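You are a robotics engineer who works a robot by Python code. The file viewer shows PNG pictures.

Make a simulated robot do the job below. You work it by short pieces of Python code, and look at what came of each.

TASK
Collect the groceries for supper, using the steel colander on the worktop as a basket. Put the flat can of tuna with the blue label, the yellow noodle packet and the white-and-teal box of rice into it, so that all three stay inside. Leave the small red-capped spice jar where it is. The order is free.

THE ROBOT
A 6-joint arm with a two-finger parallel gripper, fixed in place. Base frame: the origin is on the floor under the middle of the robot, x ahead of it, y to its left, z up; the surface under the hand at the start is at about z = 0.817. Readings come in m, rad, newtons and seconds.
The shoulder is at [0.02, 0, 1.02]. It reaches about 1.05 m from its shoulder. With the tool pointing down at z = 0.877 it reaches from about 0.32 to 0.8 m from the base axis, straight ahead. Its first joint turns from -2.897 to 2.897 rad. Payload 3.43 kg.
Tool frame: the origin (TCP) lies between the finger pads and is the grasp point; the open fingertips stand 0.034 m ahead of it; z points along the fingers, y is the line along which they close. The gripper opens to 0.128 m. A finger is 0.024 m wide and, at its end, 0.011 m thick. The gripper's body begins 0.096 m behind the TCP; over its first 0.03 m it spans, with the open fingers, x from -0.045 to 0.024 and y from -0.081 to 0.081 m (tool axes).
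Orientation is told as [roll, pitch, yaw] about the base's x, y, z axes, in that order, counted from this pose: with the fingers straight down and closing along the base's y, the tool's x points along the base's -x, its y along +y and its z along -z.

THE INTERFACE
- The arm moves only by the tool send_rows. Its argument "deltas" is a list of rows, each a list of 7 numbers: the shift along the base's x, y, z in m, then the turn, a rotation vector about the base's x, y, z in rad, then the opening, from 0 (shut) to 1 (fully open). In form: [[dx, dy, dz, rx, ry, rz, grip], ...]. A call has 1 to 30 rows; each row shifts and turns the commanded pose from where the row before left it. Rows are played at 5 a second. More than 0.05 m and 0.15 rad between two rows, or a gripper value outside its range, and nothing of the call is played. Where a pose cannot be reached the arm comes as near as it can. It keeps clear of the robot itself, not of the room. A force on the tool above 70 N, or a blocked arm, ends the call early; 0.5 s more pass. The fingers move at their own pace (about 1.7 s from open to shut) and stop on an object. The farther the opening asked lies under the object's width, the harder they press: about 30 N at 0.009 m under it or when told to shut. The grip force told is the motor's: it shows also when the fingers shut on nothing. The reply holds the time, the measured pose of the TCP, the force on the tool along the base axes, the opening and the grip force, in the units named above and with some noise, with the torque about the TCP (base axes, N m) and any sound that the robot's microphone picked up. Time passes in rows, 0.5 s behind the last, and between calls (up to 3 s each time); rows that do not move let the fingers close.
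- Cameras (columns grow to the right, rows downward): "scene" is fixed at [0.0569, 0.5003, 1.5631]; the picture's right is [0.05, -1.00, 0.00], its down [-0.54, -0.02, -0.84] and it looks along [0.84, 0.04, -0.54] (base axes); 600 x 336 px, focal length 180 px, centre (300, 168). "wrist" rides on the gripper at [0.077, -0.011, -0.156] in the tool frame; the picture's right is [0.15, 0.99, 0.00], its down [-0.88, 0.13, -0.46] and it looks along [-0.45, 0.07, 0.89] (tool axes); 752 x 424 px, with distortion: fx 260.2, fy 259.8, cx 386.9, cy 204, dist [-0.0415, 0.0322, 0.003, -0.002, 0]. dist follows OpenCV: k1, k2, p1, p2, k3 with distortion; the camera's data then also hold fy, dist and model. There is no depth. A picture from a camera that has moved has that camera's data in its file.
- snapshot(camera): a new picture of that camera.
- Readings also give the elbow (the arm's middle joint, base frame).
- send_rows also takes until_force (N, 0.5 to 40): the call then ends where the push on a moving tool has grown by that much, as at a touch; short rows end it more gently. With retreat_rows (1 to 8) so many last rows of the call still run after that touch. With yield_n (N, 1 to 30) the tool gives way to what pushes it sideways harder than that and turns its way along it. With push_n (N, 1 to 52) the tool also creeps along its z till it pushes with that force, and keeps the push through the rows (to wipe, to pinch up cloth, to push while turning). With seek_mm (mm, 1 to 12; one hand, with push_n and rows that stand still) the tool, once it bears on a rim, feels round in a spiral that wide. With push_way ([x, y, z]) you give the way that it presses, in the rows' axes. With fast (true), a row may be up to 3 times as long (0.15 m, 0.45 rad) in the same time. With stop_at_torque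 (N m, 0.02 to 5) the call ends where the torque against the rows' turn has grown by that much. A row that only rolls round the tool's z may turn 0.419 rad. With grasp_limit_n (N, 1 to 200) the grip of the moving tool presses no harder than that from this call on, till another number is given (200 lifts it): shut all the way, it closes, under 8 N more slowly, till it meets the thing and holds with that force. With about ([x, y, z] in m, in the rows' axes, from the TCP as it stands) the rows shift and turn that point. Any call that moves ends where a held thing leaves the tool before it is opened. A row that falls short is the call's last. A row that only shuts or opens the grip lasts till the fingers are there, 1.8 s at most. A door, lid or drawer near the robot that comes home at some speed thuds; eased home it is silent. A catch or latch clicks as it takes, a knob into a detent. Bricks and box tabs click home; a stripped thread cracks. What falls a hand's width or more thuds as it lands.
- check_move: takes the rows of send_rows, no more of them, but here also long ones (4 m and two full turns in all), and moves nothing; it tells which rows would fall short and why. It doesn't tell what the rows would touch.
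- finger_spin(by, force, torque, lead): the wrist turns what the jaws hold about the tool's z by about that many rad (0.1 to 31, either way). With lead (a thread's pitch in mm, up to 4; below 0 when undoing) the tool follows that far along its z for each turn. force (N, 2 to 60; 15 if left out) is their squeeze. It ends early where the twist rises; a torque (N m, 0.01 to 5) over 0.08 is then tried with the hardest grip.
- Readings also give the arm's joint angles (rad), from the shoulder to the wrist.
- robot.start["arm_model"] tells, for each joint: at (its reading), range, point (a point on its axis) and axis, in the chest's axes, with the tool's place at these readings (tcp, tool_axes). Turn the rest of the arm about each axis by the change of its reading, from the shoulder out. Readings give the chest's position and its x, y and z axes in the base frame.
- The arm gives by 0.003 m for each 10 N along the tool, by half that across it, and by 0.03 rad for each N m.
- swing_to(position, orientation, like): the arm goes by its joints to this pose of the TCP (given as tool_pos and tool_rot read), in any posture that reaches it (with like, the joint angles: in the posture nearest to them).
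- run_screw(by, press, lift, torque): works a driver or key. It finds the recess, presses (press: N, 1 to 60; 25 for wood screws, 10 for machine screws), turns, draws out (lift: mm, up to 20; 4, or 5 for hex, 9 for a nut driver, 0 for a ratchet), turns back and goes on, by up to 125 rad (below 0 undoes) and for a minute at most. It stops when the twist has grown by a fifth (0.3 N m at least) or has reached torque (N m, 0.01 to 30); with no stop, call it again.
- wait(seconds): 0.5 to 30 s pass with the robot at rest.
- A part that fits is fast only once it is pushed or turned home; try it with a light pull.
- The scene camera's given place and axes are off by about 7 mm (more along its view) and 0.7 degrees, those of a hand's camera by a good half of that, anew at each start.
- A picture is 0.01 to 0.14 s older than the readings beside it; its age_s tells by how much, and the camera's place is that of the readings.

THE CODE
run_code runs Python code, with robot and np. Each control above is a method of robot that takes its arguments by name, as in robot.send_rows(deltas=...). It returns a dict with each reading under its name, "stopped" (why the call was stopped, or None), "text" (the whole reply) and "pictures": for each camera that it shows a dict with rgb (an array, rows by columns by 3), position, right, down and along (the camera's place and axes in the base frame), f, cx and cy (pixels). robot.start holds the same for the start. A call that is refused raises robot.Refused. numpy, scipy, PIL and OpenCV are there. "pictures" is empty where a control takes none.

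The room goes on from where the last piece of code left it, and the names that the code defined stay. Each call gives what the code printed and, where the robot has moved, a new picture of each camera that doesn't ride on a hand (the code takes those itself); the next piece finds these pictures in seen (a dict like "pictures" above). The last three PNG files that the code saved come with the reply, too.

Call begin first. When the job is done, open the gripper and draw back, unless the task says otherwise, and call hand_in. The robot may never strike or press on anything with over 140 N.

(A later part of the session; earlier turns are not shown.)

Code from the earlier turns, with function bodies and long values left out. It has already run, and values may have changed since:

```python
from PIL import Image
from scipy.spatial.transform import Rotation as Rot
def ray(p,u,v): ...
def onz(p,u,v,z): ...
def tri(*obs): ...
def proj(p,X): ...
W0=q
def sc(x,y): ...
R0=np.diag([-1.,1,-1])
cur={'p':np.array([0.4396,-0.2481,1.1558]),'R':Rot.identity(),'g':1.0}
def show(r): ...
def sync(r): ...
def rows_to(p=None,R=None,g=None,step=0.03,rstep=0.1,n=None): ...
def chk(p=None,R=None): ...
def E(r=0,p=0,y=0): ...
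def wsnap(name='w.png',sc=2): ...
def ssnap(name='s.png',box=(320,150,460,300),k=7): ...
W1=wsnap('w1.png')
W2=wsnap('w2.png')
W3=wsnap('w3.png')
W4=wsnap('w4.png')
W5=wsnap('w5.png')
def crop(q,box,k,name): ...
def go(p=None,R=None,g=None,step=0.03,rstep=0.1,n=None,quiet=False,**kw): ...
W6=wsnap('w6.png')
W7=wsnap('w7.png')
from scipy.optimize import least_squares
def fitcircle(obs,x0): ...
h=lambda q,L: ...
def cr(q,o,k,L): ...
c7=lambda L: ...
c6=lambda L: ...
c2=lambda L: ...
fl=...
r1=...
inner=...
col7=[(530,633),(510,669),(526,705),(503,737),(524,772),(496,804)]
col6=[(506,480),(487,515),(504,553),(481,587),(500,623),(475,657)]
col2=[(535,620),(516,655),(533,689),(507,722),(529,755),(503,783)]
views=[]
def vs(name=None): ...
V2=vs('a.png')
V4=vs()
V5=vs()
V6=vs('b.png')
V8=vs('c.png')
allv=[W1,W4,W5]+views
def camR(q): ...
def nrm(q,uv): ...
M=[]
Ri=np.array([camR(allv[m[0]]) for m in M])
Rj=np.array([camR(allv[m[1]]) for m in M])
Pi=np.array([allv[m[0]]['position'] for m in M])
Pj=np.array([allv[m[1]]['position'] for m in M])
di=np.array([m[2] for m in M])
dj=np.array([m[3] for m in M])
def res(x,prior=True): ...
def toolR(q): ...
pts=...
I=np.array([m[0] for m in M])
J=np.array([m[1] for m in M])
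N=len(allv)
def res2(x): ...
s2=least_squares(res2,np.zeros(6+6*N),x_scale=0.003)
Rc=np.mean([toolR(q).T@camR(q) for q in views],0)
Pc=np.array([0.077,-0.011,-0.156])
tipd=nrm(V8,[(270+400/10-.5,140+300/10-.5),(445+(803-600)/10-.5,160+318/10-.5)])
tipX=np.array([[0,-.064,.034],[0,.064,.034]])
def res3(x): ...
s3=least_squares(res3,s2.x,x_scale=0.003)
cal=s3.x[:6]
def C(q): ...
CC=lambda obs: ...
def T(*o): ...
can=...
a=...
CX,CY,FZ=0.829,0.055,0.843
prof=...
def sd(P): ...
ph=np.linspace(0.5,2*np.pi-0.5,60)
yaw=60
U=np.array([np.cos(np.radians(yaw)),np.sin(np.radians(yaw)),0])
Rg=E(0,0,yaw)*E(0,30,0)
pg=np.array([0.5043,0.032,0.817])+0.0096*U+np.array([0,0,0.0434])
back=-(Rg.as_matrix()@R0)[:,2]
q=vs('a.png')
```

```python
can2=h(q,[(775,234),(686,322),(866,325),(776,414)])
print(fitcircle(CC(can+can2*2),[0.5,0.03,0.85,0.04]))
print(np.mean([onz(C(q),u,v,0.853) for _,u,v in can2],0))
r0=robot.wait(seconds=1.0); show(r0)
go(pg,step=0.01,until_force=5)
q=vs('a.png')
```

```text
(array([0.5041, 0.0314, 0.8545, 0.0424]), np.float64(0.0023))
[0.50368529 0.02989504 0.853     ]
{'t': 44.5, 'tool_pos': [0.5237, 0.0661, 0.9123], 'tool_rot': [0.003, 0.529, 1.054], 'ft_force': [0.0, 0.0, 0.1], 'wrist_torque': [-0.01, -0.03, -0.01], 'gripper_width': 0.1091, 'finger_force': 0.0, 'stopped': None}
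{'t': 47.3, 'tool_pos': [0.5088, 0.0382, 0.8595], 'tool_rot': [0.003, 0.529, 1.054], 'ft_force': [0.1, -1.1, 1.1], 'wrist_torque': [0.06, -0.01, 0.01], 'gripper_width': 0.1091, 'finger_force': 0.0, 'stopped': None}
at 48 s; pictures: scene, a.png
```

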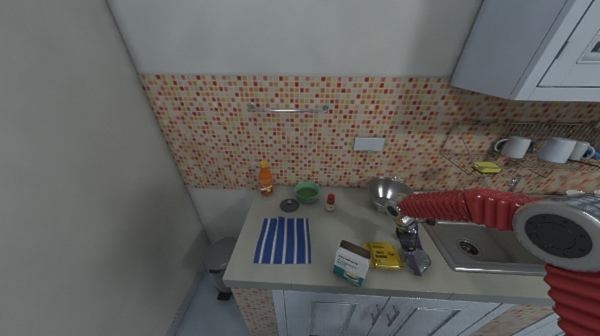

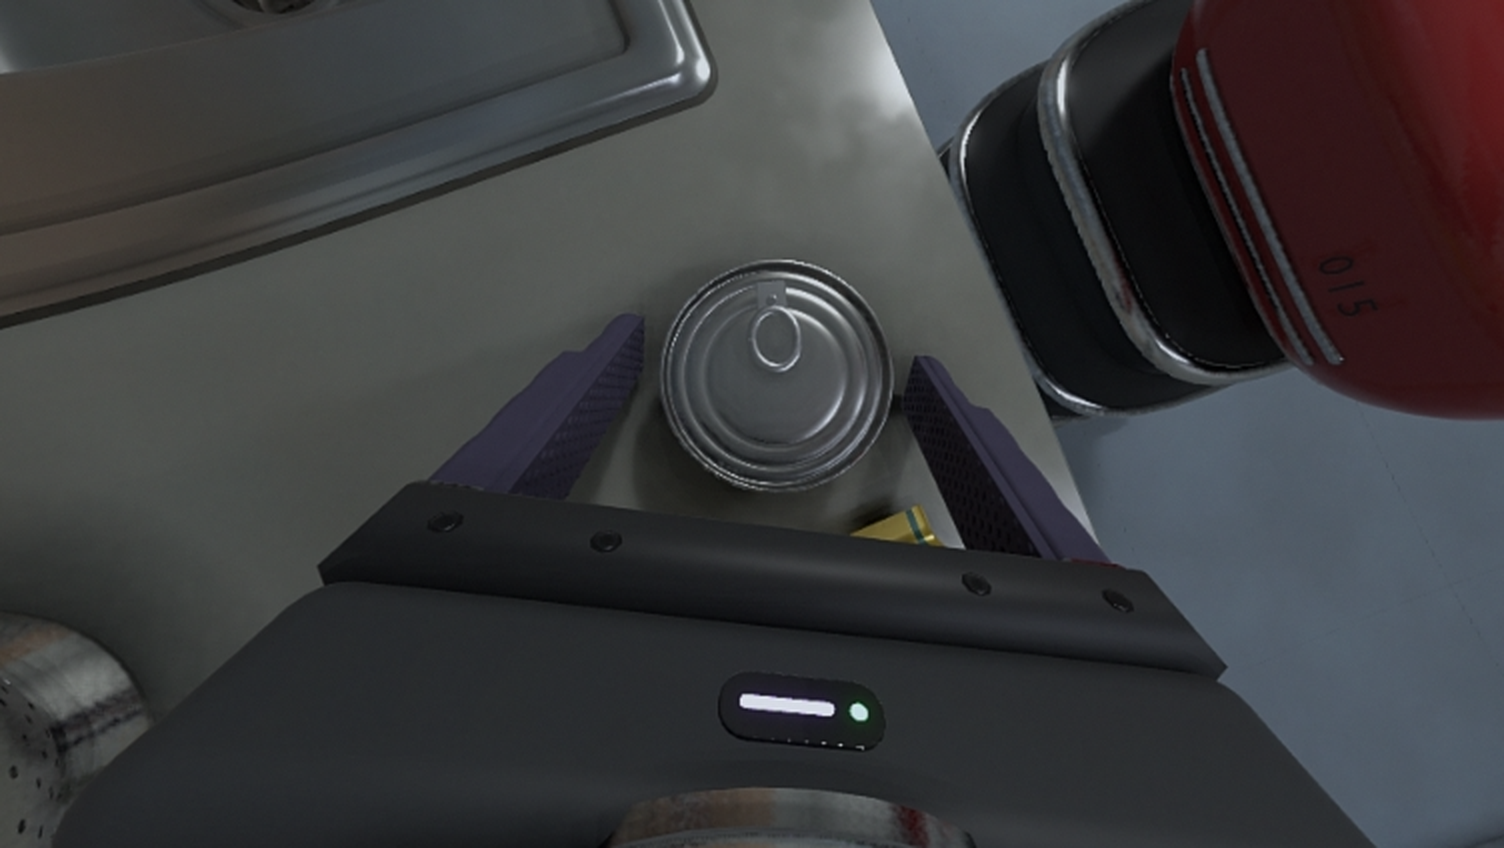

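```python
can3=h(q,[(777,258),(660,372),(894,378),(777,492)])
print(np.mean([onz(C(q),u,v,0.853) for _,u,v in can3],0))
r=go(g=0.0,n=2,grasp_limit_n=25)
rg=robot.wait(seconds=0.6); show(rg)
go(cur['p']+[0,0,0.06],step=0.015)
r=robot.wait(seconds=1.0); show(r)
Qcan=vs('a.png')
```

```text
[0.50347663 0.02953395 0.853     ]
{'t': 49.5, 'tool_pos': [0.508, 0.0389, 0.8594], 'tool_rot': [0.004, 0.531, 1.054], 'ft_force': [-0.8, -0.1, 3.2], 'wrist_torque': [0.01, -0.03, 0.0], 'gripper_width': 0.0839, 'finger_force': 22.9, 'stopped': None}
{'t': 50.1, 'tool_pos': [0.508, 0.039, 0.8594], 'tool_rot': [0.003, 0.531, 1.054], 'ft_force': [-2.1, -0.7, 2.0], 'wrist_torque': [-0.01, -0.01, -0.01], 'gripper_width': 0.0839, 'finger_force': 23.3, 'stopped': None}
{'t': 51.5, 'tool_pos': [0.509, 0.04, 0.9196], 'tool_rot': [0.004, 0.531, 1.054], 'ft_force': [0.4, -0.6, -2.0], 'wrist_torque': [0.02, 0.0, 0.01], 'gripper_width': 0.0839, 'finger_force': 22.7, 'stopped': None}
{'t': 52.5, 'tool_pos': [0.5091, 0.0401, 0.9194], 'tool_rot': [0.004, 0.531, 1.054], 'ft_force': [0.5, 0.2, -1.9], 'wrist_torque': [0.0, -0.02, -0.02], 'gripper_width': 0.0839, 'finger_force': 22.7, 'stopped': None}
at 53 s; pictures: scene, a.png
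```

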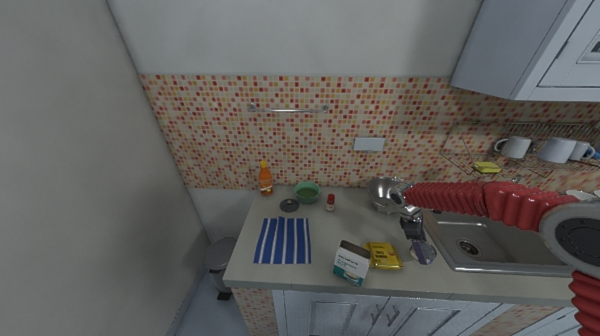

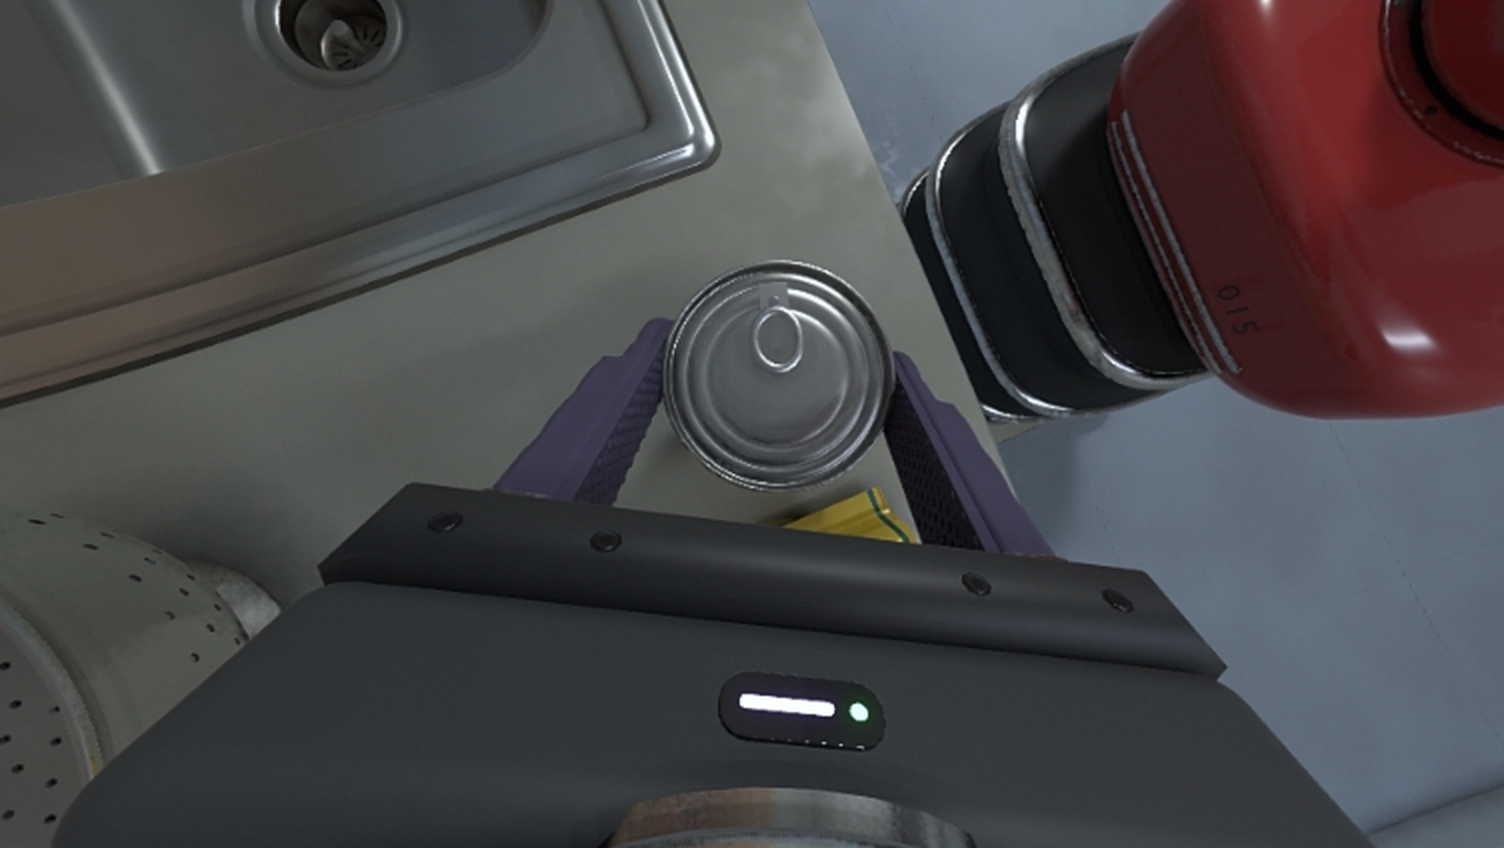

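```python
go([0.55,0.05,1.06],step=0.025,quiet=True)
Rp=E(0,-26,0)
go([0.66,0.055,1.07],Rp,step=0.02,rstep=0.08)
go([0.83,0.055,1.05],step=0.02)
go([0.862,0.055,0.96],step=0.015)
r=robot.wait(seconds=1.0); show(r)
q=vs('a.png'); S=ssnap('s.png',(350,140,450,230),10)
```

```text
**  t: 54.6
tool_pos: [0.5319, 0.0449, 1.0069]
tool_rot: [0.004, 0.528, 1.055]
ft_force: [-0.4, -0.1, 0.8]
wrist_torque: [0.0, -0.02, 0.02]
gripper_width: 0.0681
finger_force: 0.1
joint angles: [-0.262, 0.466, 0.0, 1.539, -0.363, 1.531, -0.703]
elbow: [0.2263, 0.0541, 1.3579]
joints allow a turn about the tool's z of: [3.665, -2.269]
chest position: [-0.0001, -0.0, 1.0188]
chest axes: [[1.0, 0.0, -0.0004], [0.0, 1.0, 0.0], [0.0004, 0.0, 1.0]]
heard: thud
stopped in row 6: the held thing left the tool; the commanded pose is now the measured one
{'t': 58.7, 'tool_pos': [0.6603, 0.0542, 1.0699], 'tool_rot': [0.003, -0.457, 0.0], 'ft_force': [-0.3, 0.7, -0.2], 'wrist_torque': [0.0, -0.01, -0.02], 'gripper_width': 0.0, 'finger_force': 10.2, 'stopped': None}
{'t': 60.9, 'tool_pos': [0.8311, 0.0541, 1.0507], 'tool_rot': [0.002, -0.456, 0.002], 'ft_force': [-0.5, -0.3, 0.3], 'wrist_torque': [0.03, 0.0, -0.01], 'gripper_width': 0.0, 'finger_force': 10.4, 'stopped': None}
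{'t': 62.7, 'tool_pos': [0.8631, 0.0554, 0.9602], 'tool_rot': [0.003, -0.457, 0.002], 'ft_force': [0.3, 0.6, -0.3], 'wrist_torque': [0.01, -0.02, -0.04], 'gripper_width': 0.0, 'finger_force': 9.8, 'stopped': None}
{'t': 63.7, 'tool_pos': [0.8626, 0.0554, 0.9603], 'tool_rot': [0.004, -0.459, 0.002], 'ft_force': [0.7, 0.5, -0.7], 'wrist_torque': [0.01, 0.02, -0.01], 'gripper_width': 0.0, 'finger_force': 10.5, 'stopped': None}
at 64 s; pictures: scene, a.png, s.png
```

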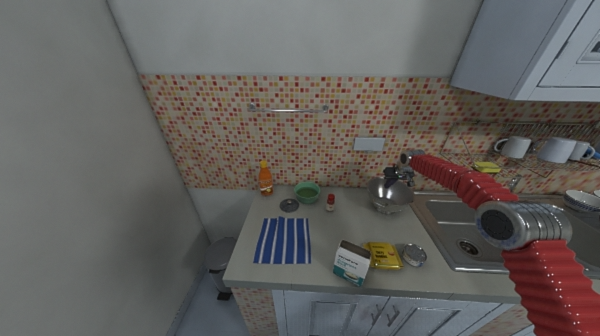

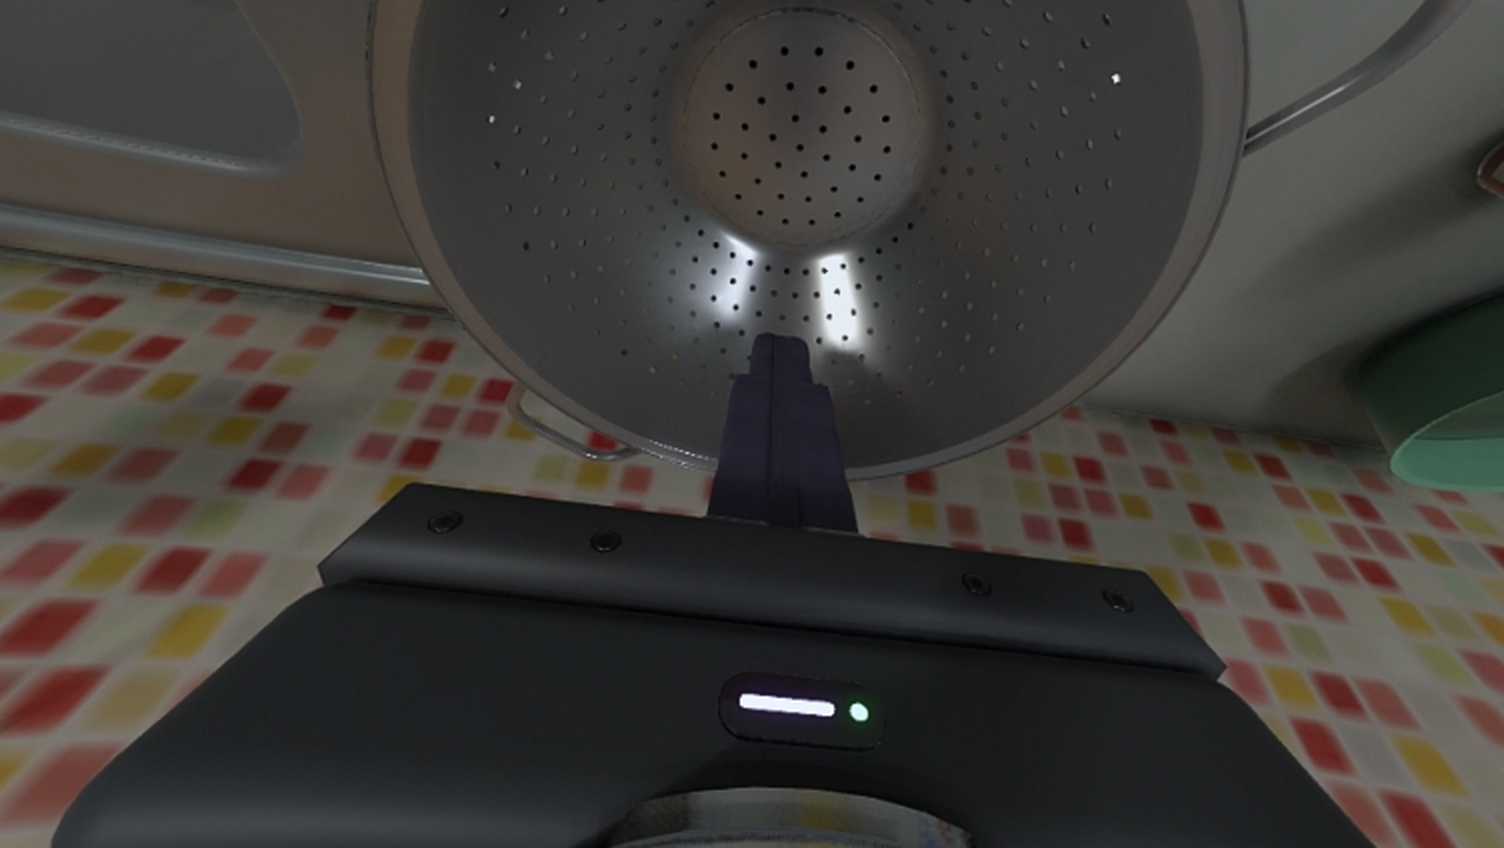

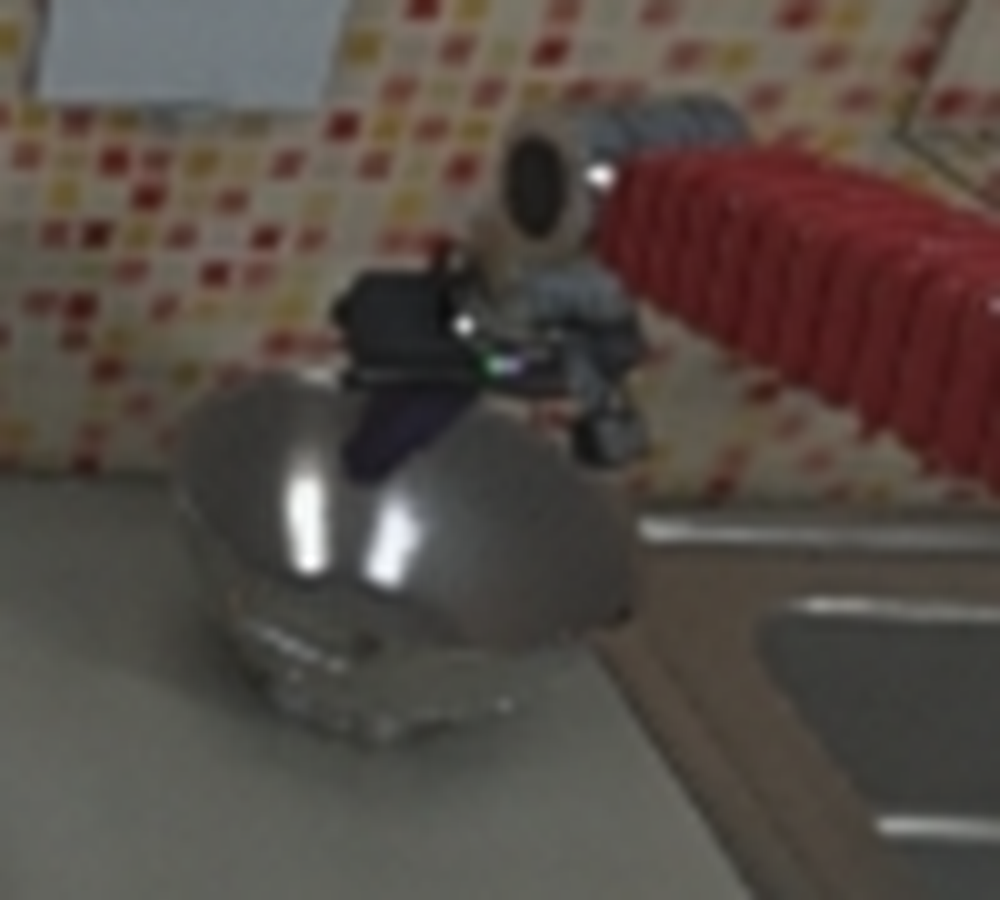

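```python
Wc=q
_go=go
class Halt(Exception): pass
def go(*a,soft=False,**k):
    r=_go(*a,**k)
    if not soft and (r['stopped'] or 'out of reach' in r['text']): raise Halt(str(r['stopped']))
    return r
go([0.82,0.055,1.05],step=0.025,quiet=True)
go([0.60,0.05,1.05],E(0,0,0),1.0,quiet=True)
go([0.54,0.05,0.98],E(0,0,0),quiet=True)
A1=vs('a.png')
go([0.54,0.03,0.96],E(0,0,90))
A2=vs('b.png')
```

```text
{'t': 73.2, 'tool_pos': [0.5404, 0.0292, 0.9579], 'tool_rot': [-0.002, -0.008, 1.571], 'ft_force': [-0.3, 0.0, 0.4], 'wrist_torque': [0.0, 0.03, 0.01], 'gripper_width': 0.1277, 'finger_force': 0.1, 'stopped': None}
at 74 s; pictures: scene, a.png, b.png
```

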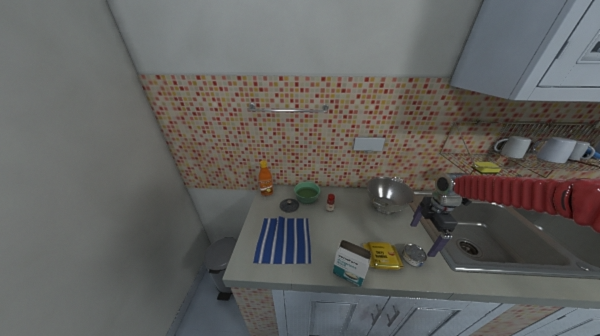

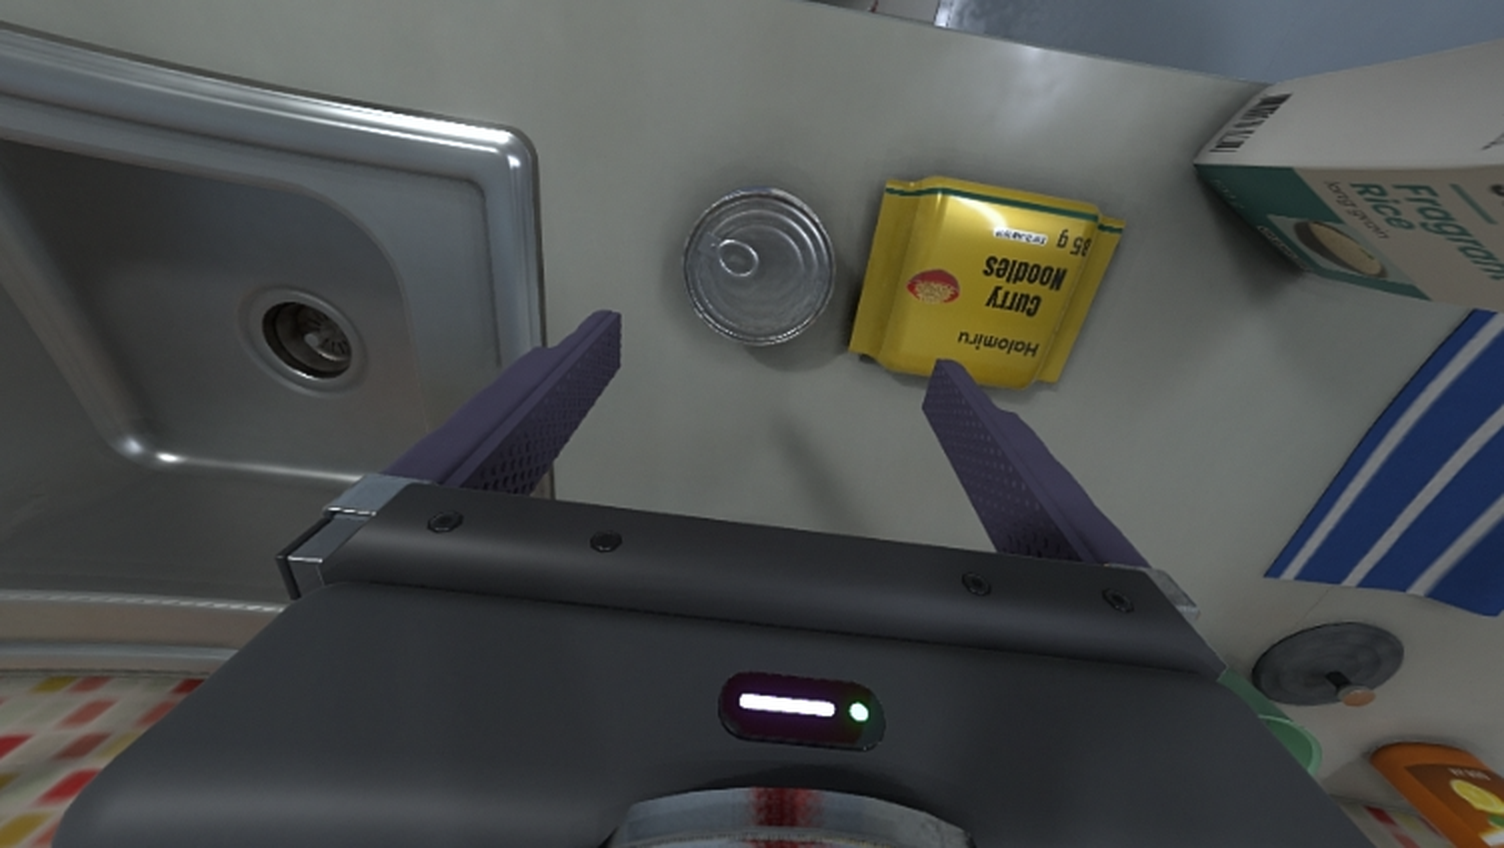

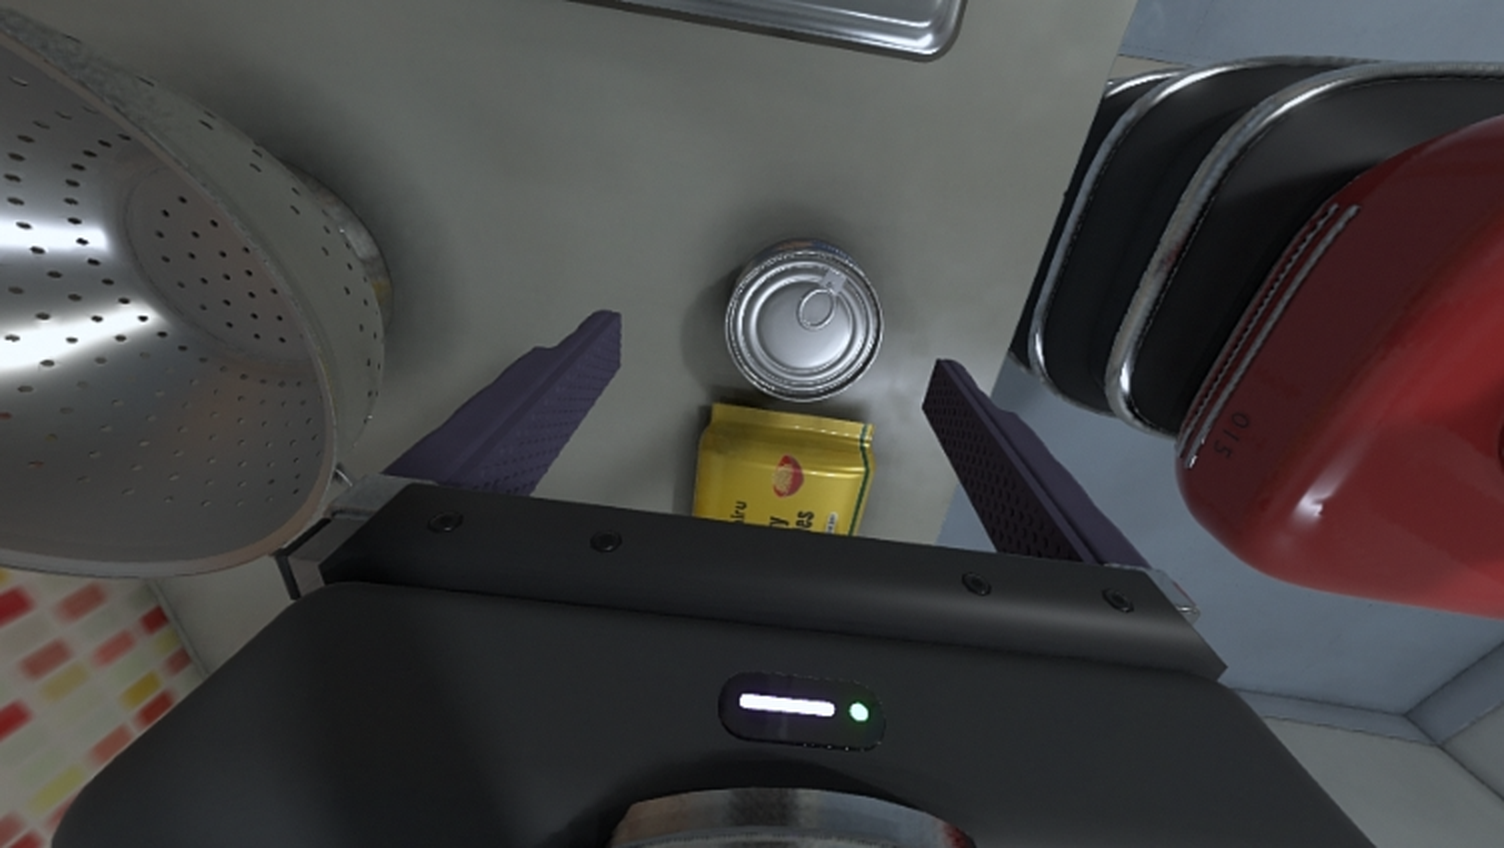

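```python
cn=h(A1,[(758,190),(683,265),(835,272),(760,347)])+h(A2,[(805,251),(725,325),(884,327),(805,402)])
print(fitcircle(CC(cn),[0.5,0.03,0.85,0.04]))
c=np.mean([onz(C(q),u,v,0.853) for q,u,v in cn],0);print(c)
print(T((A1,933,287),(A2,789,476)))
yaw=90;U=np.array([np.cos(np.radians(yaw)),np.sin(np.radians(yaw)),0])
Rg=E(0,0,yaw)*E(0,30,0)
pg=np.array([c[0],c[1],0.817])+0.008*U+np.array([0,0,0.0405])
back=-(Rg.as_matrix()@R0)[:,2]
go(pg+0.06*back,Rg,0.85)
q=vs('a.png')
```

```text
(array([0.5251, 0.0377, 0.857 , 0.0424]), np.float64(0.0011))
[0.52464163 0.03743201 0.853     ]
(array([0.5182, 0.1358, 0.8503]), [0.0007, 0.0007])
{'t': 75.3, 'tool_pos': [0.5263, 0.0753, 0.9072], 'tool_rot': [-0.003, 0.52, 1.57], 'ft_force': [0.5, 0.3, 0.2], 'wrist_torque': [0.01, -0.02, 0.01], 'gripper_width': 0.1085, 'finger_force': 0.1, 'stopped': None}
at 76 s; pictures: scene, a.png
```

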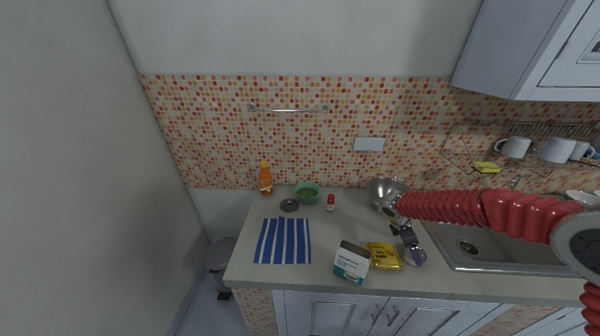

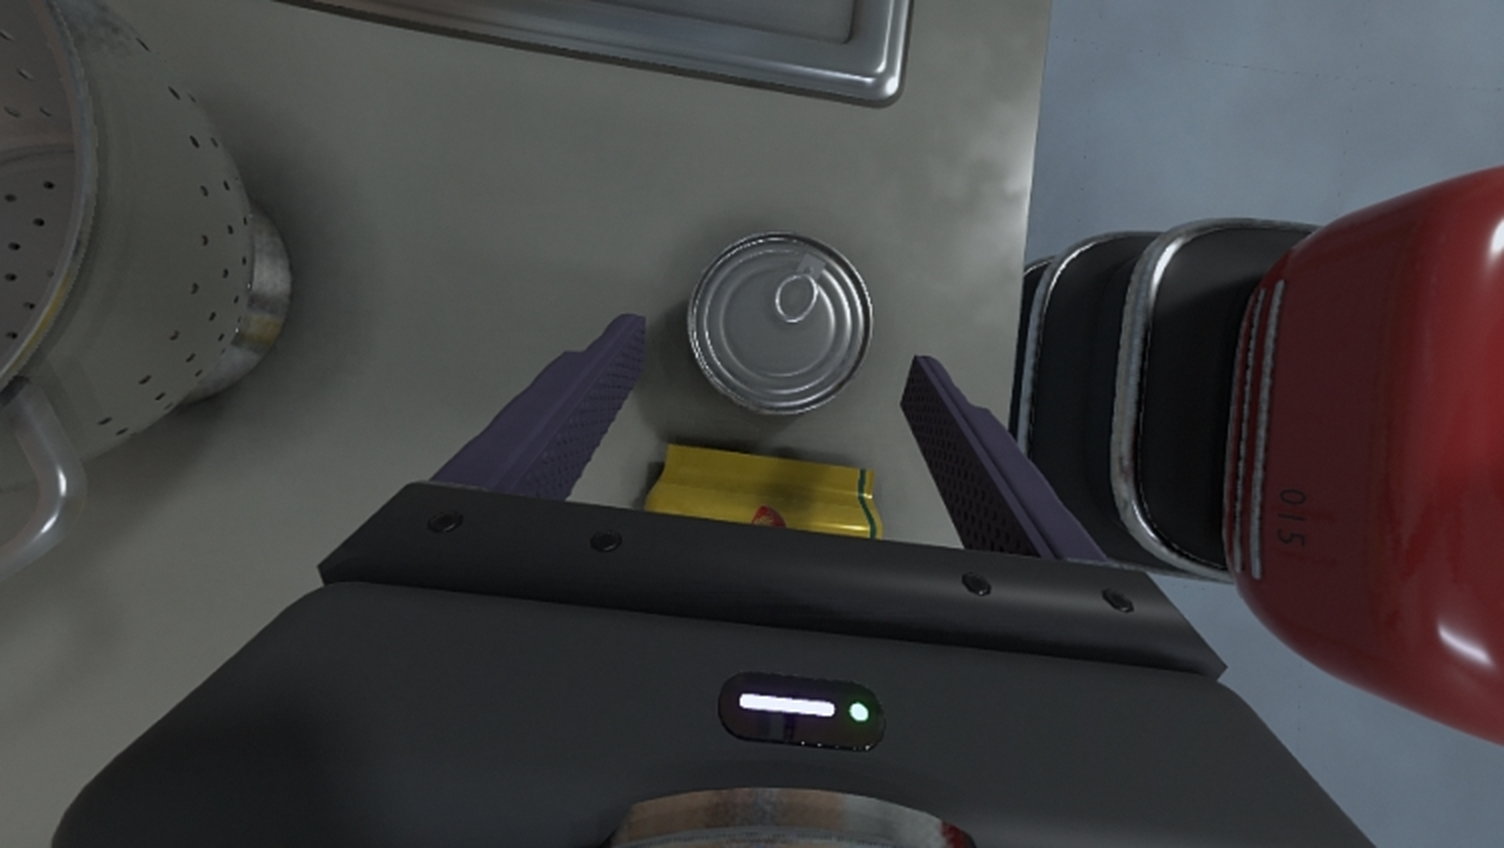

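```python
cn2=h(q,[(781,232),(688,322),(873,324),(781,414)])
print(fitcircle(CC(cn+cn2),[0.5,0.03,0.85,0.04]))
c2_=np.mean([onz(C(q),u,v,0.855) for q,u,v in cn2],0);print(c2_)
go(pg,step=0.01,until_force=4)
go(g=0.0,n=2,grasp_limit_n=200)
rg=robot.wait(seconds=0.8); show(rg)
Qa=vs()
p0=cur['p'].copy()
go(p0+[0,0,0.012],step=0.004)
for d in ([0.02,-0.02,0.012],[0,0,0.02],[0.02,-0.02,0.012]):
    go(p0+d,n=1)
r=robot.wait(seconds=3.0); show(r)
Qb=vs()
Image.fromarray(np.hstack([Qa['rgb'][110:280,290:490],Qb['rgb'][110:280,290:490]])).resize((1600,680),Image.BICUBIC).save('a.png')
```

```text
(array([0.5252, 0.0369, 0.8591, 0.0419]), np.float64(0.0018))
[0.52559227 0.03544304 0.855     ]
{'t': 78.7, 'tool_pos': [0.5255, 0.0452, 0.8557], 'tool_rot': [-0.005, 0.517, 1.571], 'ft_force': [0.2, 0.2, -0.8], 'wrist_torque': [-0.04, -0.03, -0.02], 'gripper_width': 0.1085, 'finger_force': 0.1, 'stopped': None}
{'t': 80.1, 'tool_pos': [0.5256, 0.0444, 0.8564], 'tool_rot': [-0.003, 0.517, 1.572], 'ft_force': [-0.5, 0.8, -0.4], 'wrist_torque': [0.02, -0.07, 0.02], 'gripper_width': 0.084, 'finger_force': 29.8, 'stopped': None}
{'t': 80.9, 'tool_pos': [0.5256, 0.0444, 0.8564], 'tool_rot': [-0.003, 0.517, 1.572], 'ft_force': [-0.6, 1.0, 0.0], 'wrist_torque': [0.01, -0.04, 0.0], 'gripper_width': 0.084, 'finger_force': 29.5, 'stopped': None}
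{'t': 82.7, 'tool_pos': [0.5245, 0.0447, 0.8698], 'tool_rot': [-0.003, 0.517, 1.571], 'ft_force': [0.5, 0.3, -1.5], 'wrist_torque': [0.01, 0.0, 0.03], 'gripper_width': 0.084, 'finger_force': 30.0, 'stopped': None}
{'t': 83.5, 'tool_pos': [0.5435, 0.0248, 0.8696], 'tool_rot': [-0.001, 0.517, 1.57], 'ft_force': [0.9, 1.1, -1.7], 'wrist_torque': [0.02, 0.0, -0.02], 'gripper_width': 0.084, 'finger_force': 30.0, 'stopped': None}
{'t': 84.2, 'tool_pos': [0.5248, 0.046, 0.8758], 'tool_rot': [-0.003, 0.517, 1.57], 'ft_force': [-0.9, -0.3, -1.0], 'wrist_torque': [0.01, -0.03, -0.03], 'gripper_width': 0.084, 'finger_force': 29.6, 'stopped': None}
{'t': 84.9, 'tool_pos': [0.5446, 0.0253, 0.8709], 'tool_rot': [-0.003, 0.517, 1.57], 'ft_force': [0.2, 0.5, -1.8], 'wrist_torque': [0.0, -0.01, 0.01], 'gripper_width': 0.084, 'finger_force': 29.7, 'stopped': None}
{'t': 87.9, 'tool_pos': [0.5446, 0.0256, 0.8708], 'tool_rot': [-0.003, 0.517, 1.57], 'ft_force': [-0.2, -0.6, -1.7], 'wrist_torque': [0.03, 0.0, 0.0], 'gripper_width': 0.084, 'finger_force': 29.0, 'stopped': None}
at 88 s; pictures: scene, a.png
```

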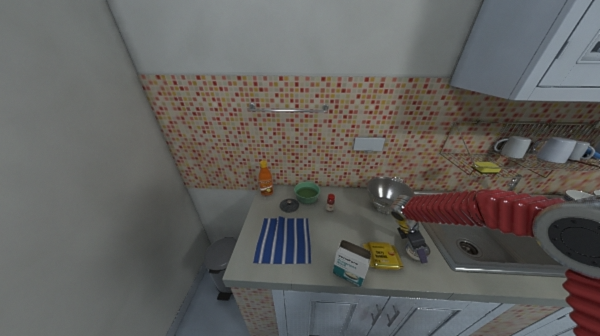

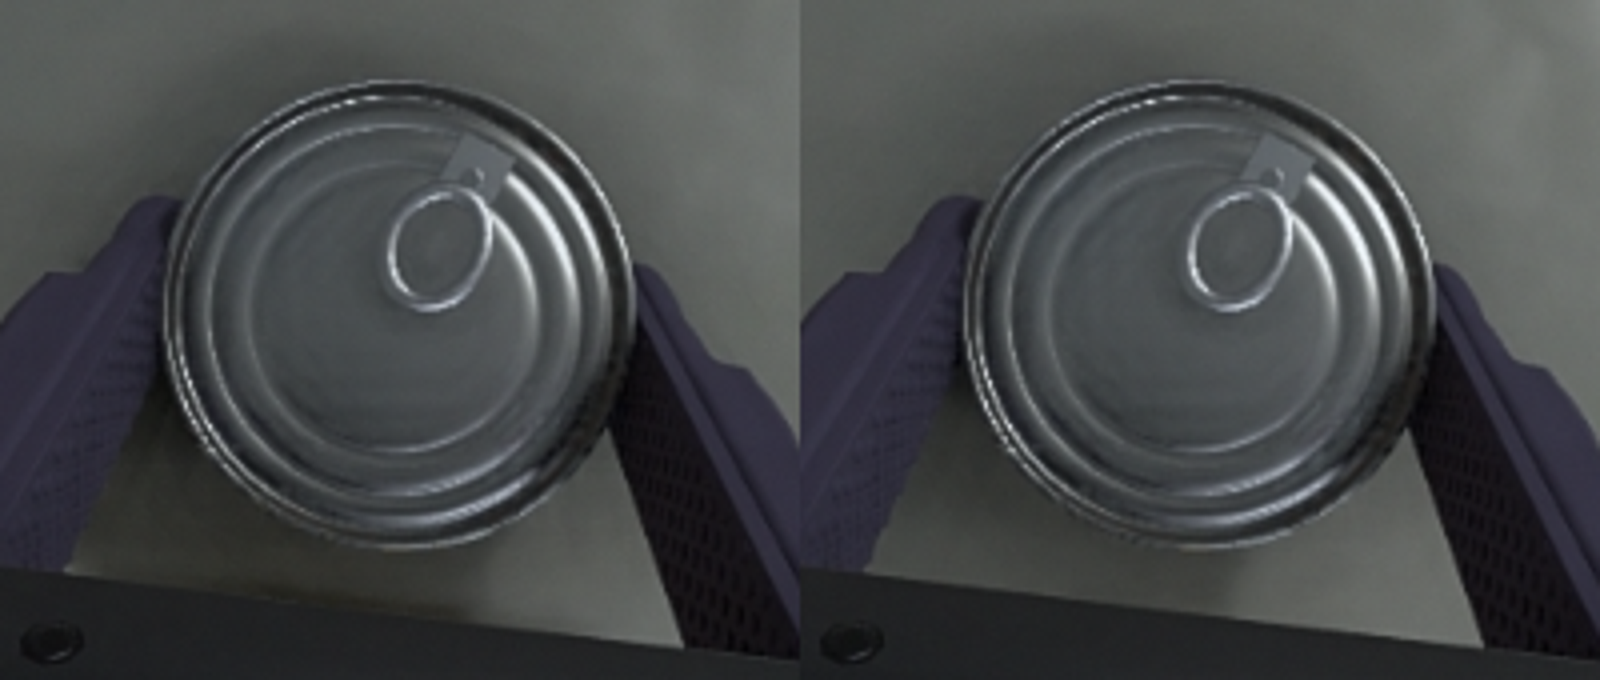

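```python
go([0.57,0.015,0.905],step=0.008,quiet=True)
Rp=E(0,-30,0)
go(None,Rp,rstep=0.07)
Qc=vs()
go([0.62,0.055,1.03],step=0.01)
go([0.82,0.055,1.03],step=0.012)
go([0.858,0.055,0.96],step=0.01)
r=robot.wait(seconds=1.0); show(r)
Qd=vs('b.png')
Image.fromarray(np.hstack([Qc['rgb'][110:280,290:490],Qd['rgb'][110:280,290:490]])).resize((1600,680),Image.BICUBIC).save('a.png')
```

```text
{'t': 95.7, 'tool_pos': [0.5692, 0.015, 0.9045], 'tool_rot': [-0.001, -0.525, 0.003], 'ft_force': [0.5, -0.5, -2.1], 'wrist_torque': [0.02, 0.01, 0.0], 'gripper_width': 0.084, 'finger_force': 29.4, 'stopped': None}
{'t': 99.7, 'tool_pos': [0.6191, 0.0562, 1.0283], 'tool_rot': [-0.003, -0.522, 0.006], 'ft_force': [-0.1, -0.1, -1.2], 'wrist_torque': [-0.02, 0.02, 0.02], 'gripper_width': 0.084, 'finger_force': 30.3, 'stopped': None}
{'t': 103.5, 'tool_pos': [0.8211, 0.0549, 1.0279], 'tool_rot': [-0.005, -0.526, -0.003], 'ft_force': [-0.2, 0.0, -1.2], 'wrist_torque': [0.01, 0.02, 0.04], 'gripper_width': 0.084, 'finger_force': 29.8, 'stopped': None}
{'t': 105.6, 'tool_pos': [0.8596, 0.0553, 0.9561], 'tool_rot': [-0.005, -0.526, -0.003], 'ft_force': [0.2, -0.4, -1.6], 'wrist_torque': [-0.01, 0.03, 0.03], 'gripper_width': 0.084, 'finger_force': 29.8, 'stopped': None}
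{'t': 106.6, 'tool_pos': [0.8596, 0.0553, 0.9563], 'tool_rot': [-0.005, -0.526, -0.003], 'ft_force': [0.3, -0.9, -1.2], 'wrist_torque': [0.02, 0.01, 0.02], 'gripper_width': 0.084, 'finger_force': 30.0, 'stopped': None}
at 107 s; pictures: scene, b.png, a.png
```

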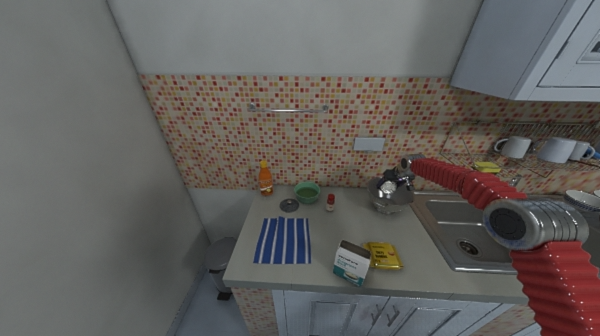

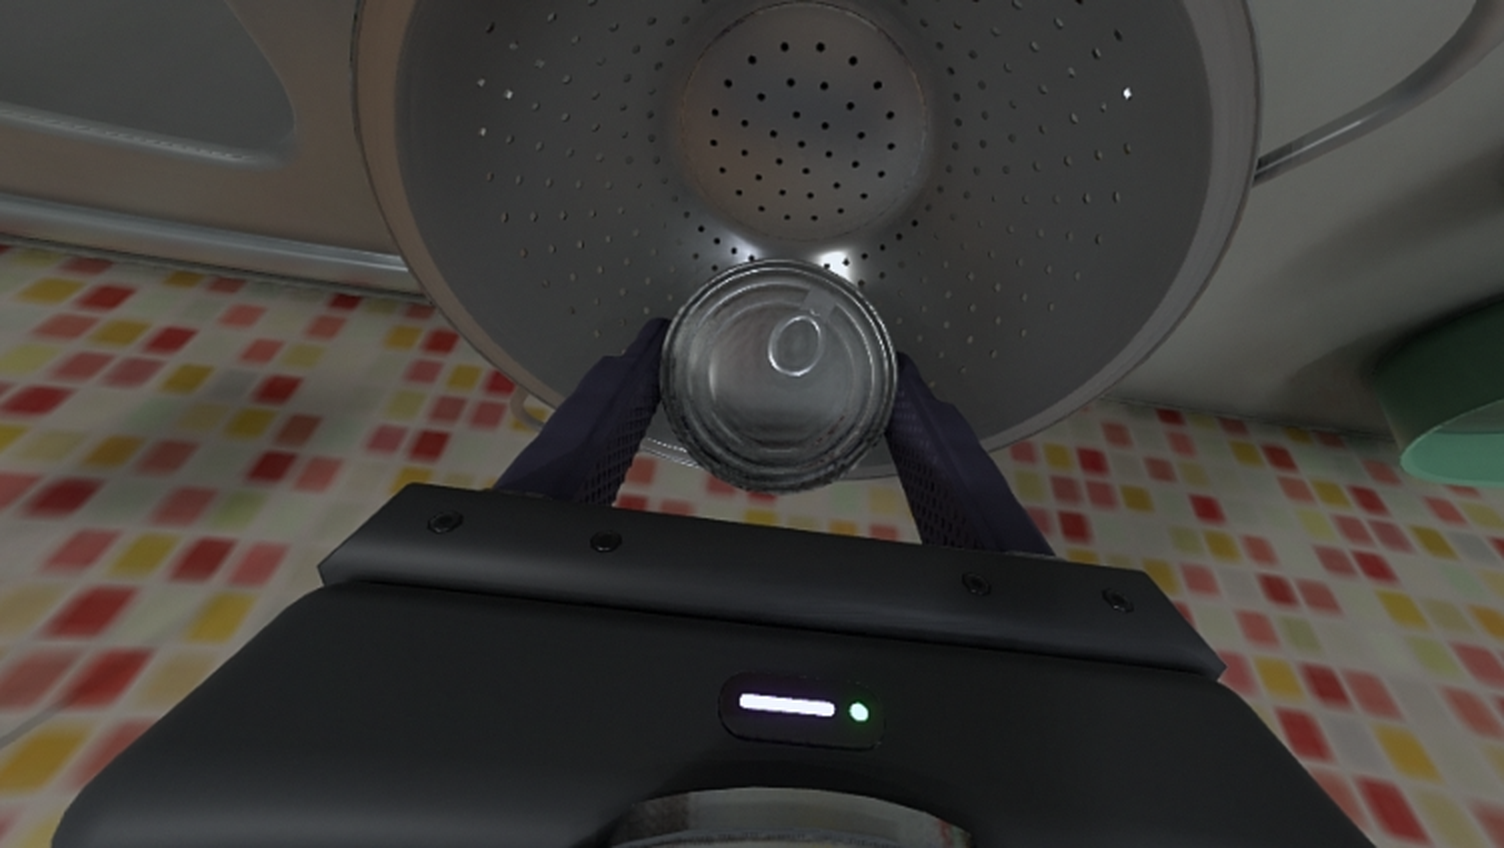

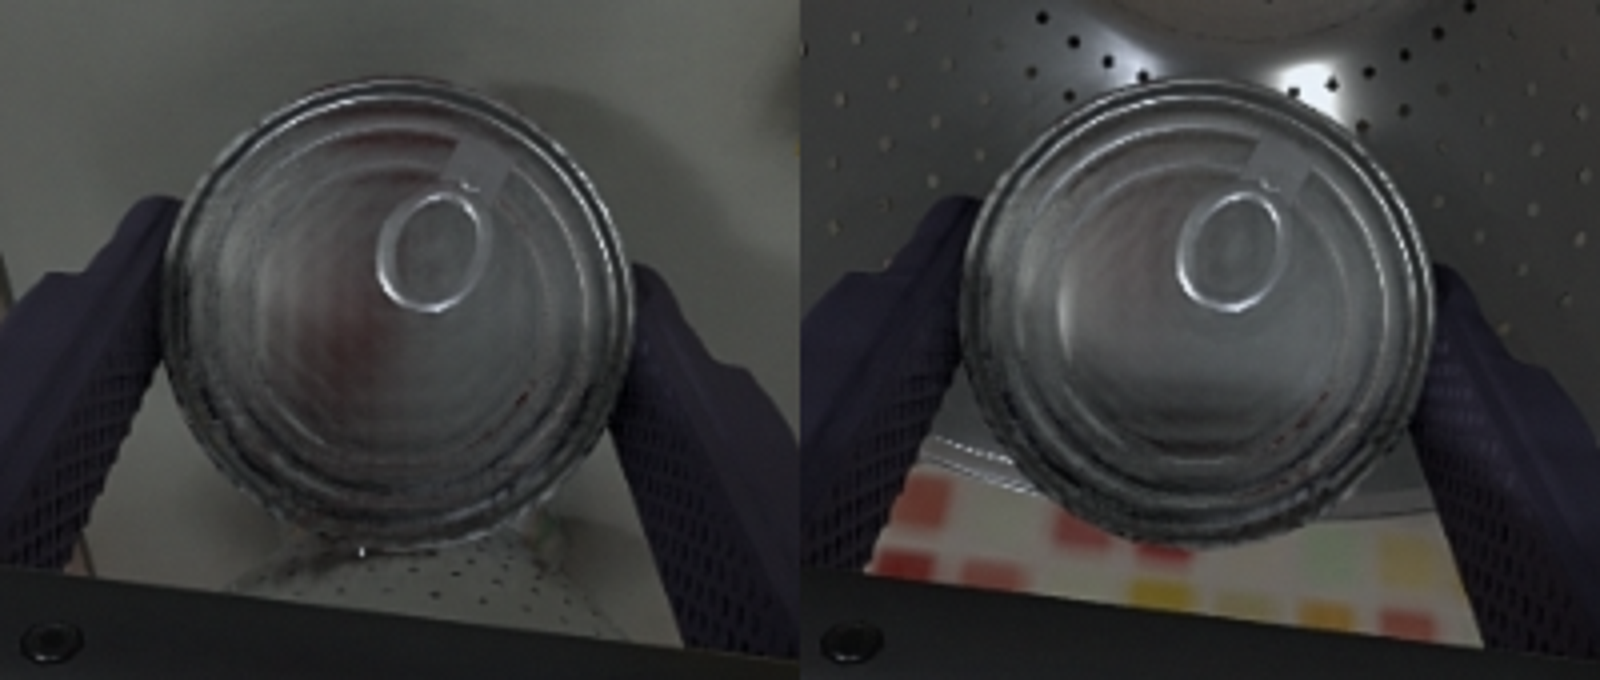

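```python
flc=h(Qd,[(785,47),(820,47),(853,60),(877,85),(890,115),(891,146),(881,174),(863,196),(840,211),(814,218),(786,217),(760,208),(738,192),(722,170),(713,143),(715,112),(728,83),(752,60)])
flw=h(Wc,[(784,51),(819,51),(850,65),(873,89),(885,118),(886,149),(877,177),(860,200),(837,215),(811,222),(785,221),(760,213),(738,196),(722,174),(714,146),(716,116),(729,87),(753,64)])
fla=h(A2,[(183,200),(166,213),(162,237),(168,264),(184,292),(206,316),(230,332),(254,339)])
print(fitcircle(CC(fl+flc+flw),[0.82,0.06,0.85,0.04]),fitcircle(CC(fl+flc+flw+fla),[0.82,0.06,0.85,0.04]))
print(onz(C(Qd),400,71.5,0.843),onz(C(Wc),399.3,73.3,0.843))
go([CX+0.039,0.0555,0.925],step=0.008,until_force=2)
r=robot.wait(seconds=1.0); show(r)
r=go([CX+0.039,0.0555,0.902],step=0.002,until_force=1.5,soft=True)
r=robot.wait(seconds=1.0); show(r)
Qe=vs('b.png')
```

```text
(array([0.8296, 0.0542, 0.842 , 0.0384]), np.float64(0.0016)) (array([0.8308, 0.0544, 0.8393, 0.0387]), np.float64(0.0041))
[0.82937077 0.05268959 0.843     ] [0.82966557 0.05324806 0.843     ]
{'t': 109.1, 'tool_pos': [0.8687, 0.0562, 0.9208], 'tool_rot': [-0.005, -0.526, -0.003], 'ft_force': [-0.4, -0.6, -1.1], 'wrist_torque': [0.01, 0.04, 0.02], 'gripper_width': 0.084, 'finger_force': 29.7, 'stopped': None}
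{'t': 110.1, 'tool_pos': [0.8686, 0.0562, 0.9209], 'tool_rot': [-0.005, -0.526, -0.003], 'ft_force': [0.1, 0.3, -2.0], 'wrist_torque': [0.02, 0.02, -0.02], 'gripper_width': 0.084, 'finger_force': 30.1, 'stopped': None}
**  t: 112.9
tool_pos: [0.8679, 0.057, 0.9038]
tool_rot: [-0.004, -0.528, -0.001]
ft_force: [0.1, -0.5, 0.6]
wrist_torque: [0.0, 0.0, 0.02]
gripper_width: 0.084
finger_force: 29.5
joint angles: [-0.08, 0.899, 0.0, 1.056, -0.072, 0.661, 0.127]
elbow: [0.3574, 0.0284, 1.2373]
joints allow a turn about the tool's z of: [2.793, -3.142]
chest position: [0.0001, -0.0, 1.0188]
chest axes: [[1.0, 0.0, -0.0006], [0.0, 1.0, 0.0], [0.0006, 0.0, 1.0]]
stopped in row 11: the force on the tool changed by as much as was asked; the commanded pose now lies on the row's line, as far along as the tool got
{'t': 113.9, 'tool_pos': [0.8679, 0.057, 0.9038], 'tool_rot': [-0.004, -0.527, -0.003], 'ft_force': [-0.2, -0.7, -0.1], 'wrist_torque': [0.0, 0.0, -0.01], 'gripper_width': 0.084, 'finger_force': 29.6, 'stopped': None}
at 115 s; pictures: scene, b.png
```

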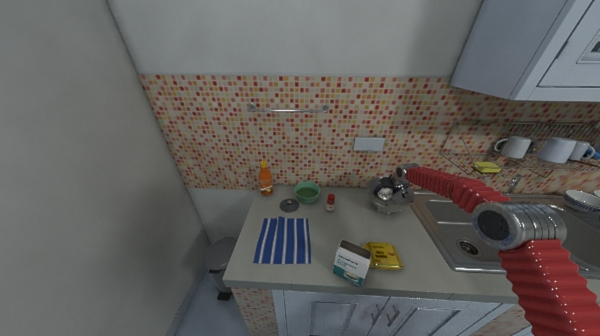

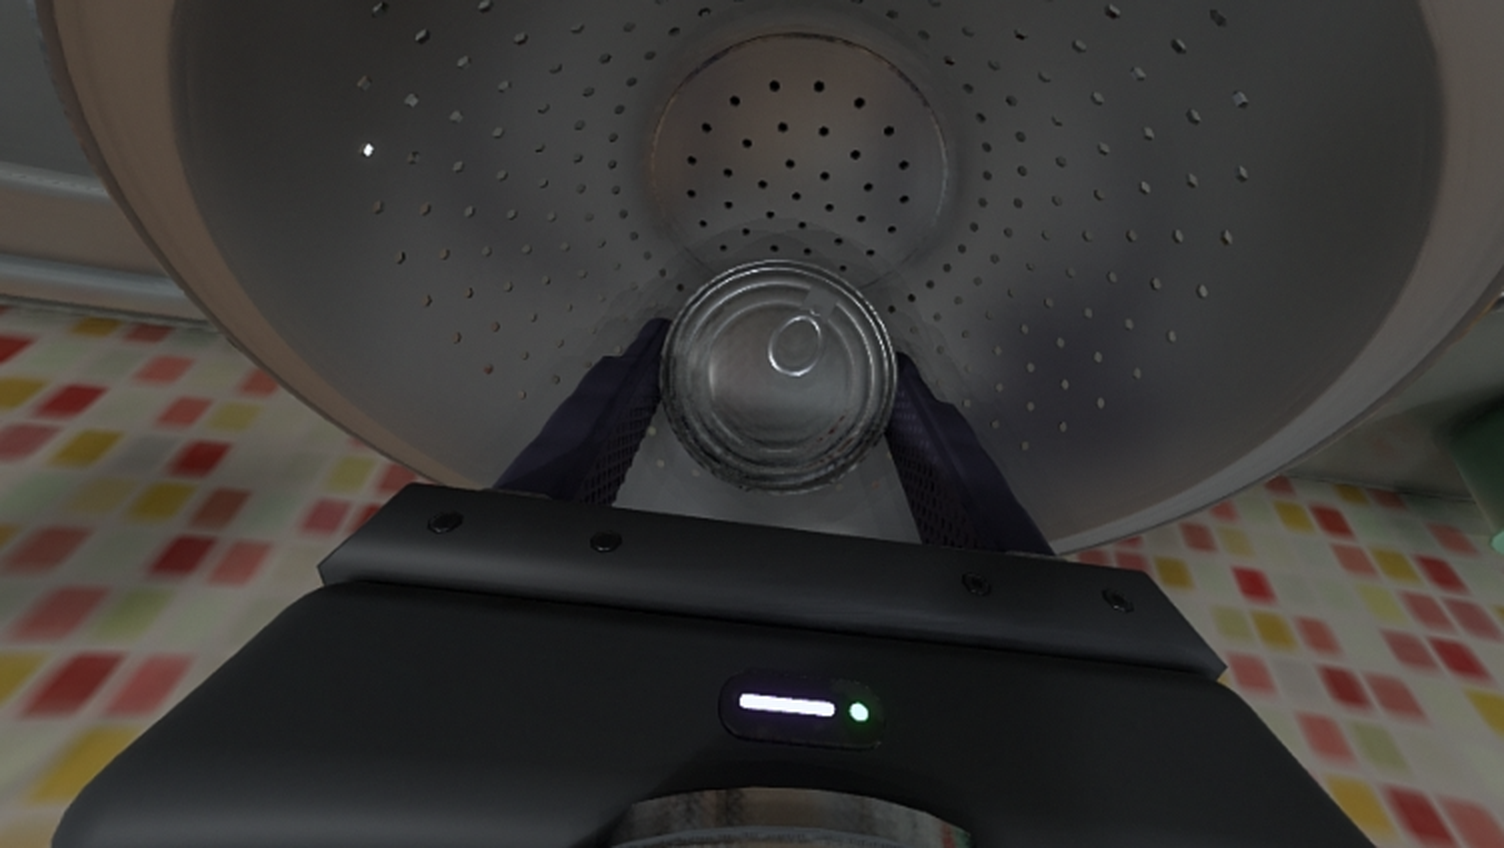

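```python
print(onz(C(Qe),397.5,97.5,0.841), T((Qe,796,196),(Qd,801,144),(Wc,799.5,147.5),(W7,773,263),(W2,738,354.5),(W6,767,257)))
go(g=0.715,n=4,soft=True)
r=robot.wait(seconds=1.5); show(r)
Qf=vs('b.png')
```

```text
[0.8287897  0.05309662 0.841     ] (array([0.8264, 0.0534, 0.8482]), [0.0022, 0.0009, 0.0008, 0.0019, 0.001, 0.0017])
{'t': 116.1, 'tool_pos': [0.8686, 0.057, 0.9028], 'tool_rot': [-0.004, -0.527, -0.001], 'ft_force': [-0.5, -0.2, -0.7], 'wrist_torque': [0.0, -0.02, -0.01], 'gripper_width': 0.092, 'finger_force': 0.0, 'stopped': None}
{'t': 117.6, 'tool_pos': [0.8686, 0.057, 0.9028], 'tool_rot': [-0.004, -0.527, -0.003], 'ft_force': [0.6, -0.2, -0.1], 'wrist_torque': [-0.02, -0.01, 0.02], 'gripper_width': 0.092, 'finger_force': 0.0, 'stopped': None}
at 118 s; pictures: scene, b.png
```

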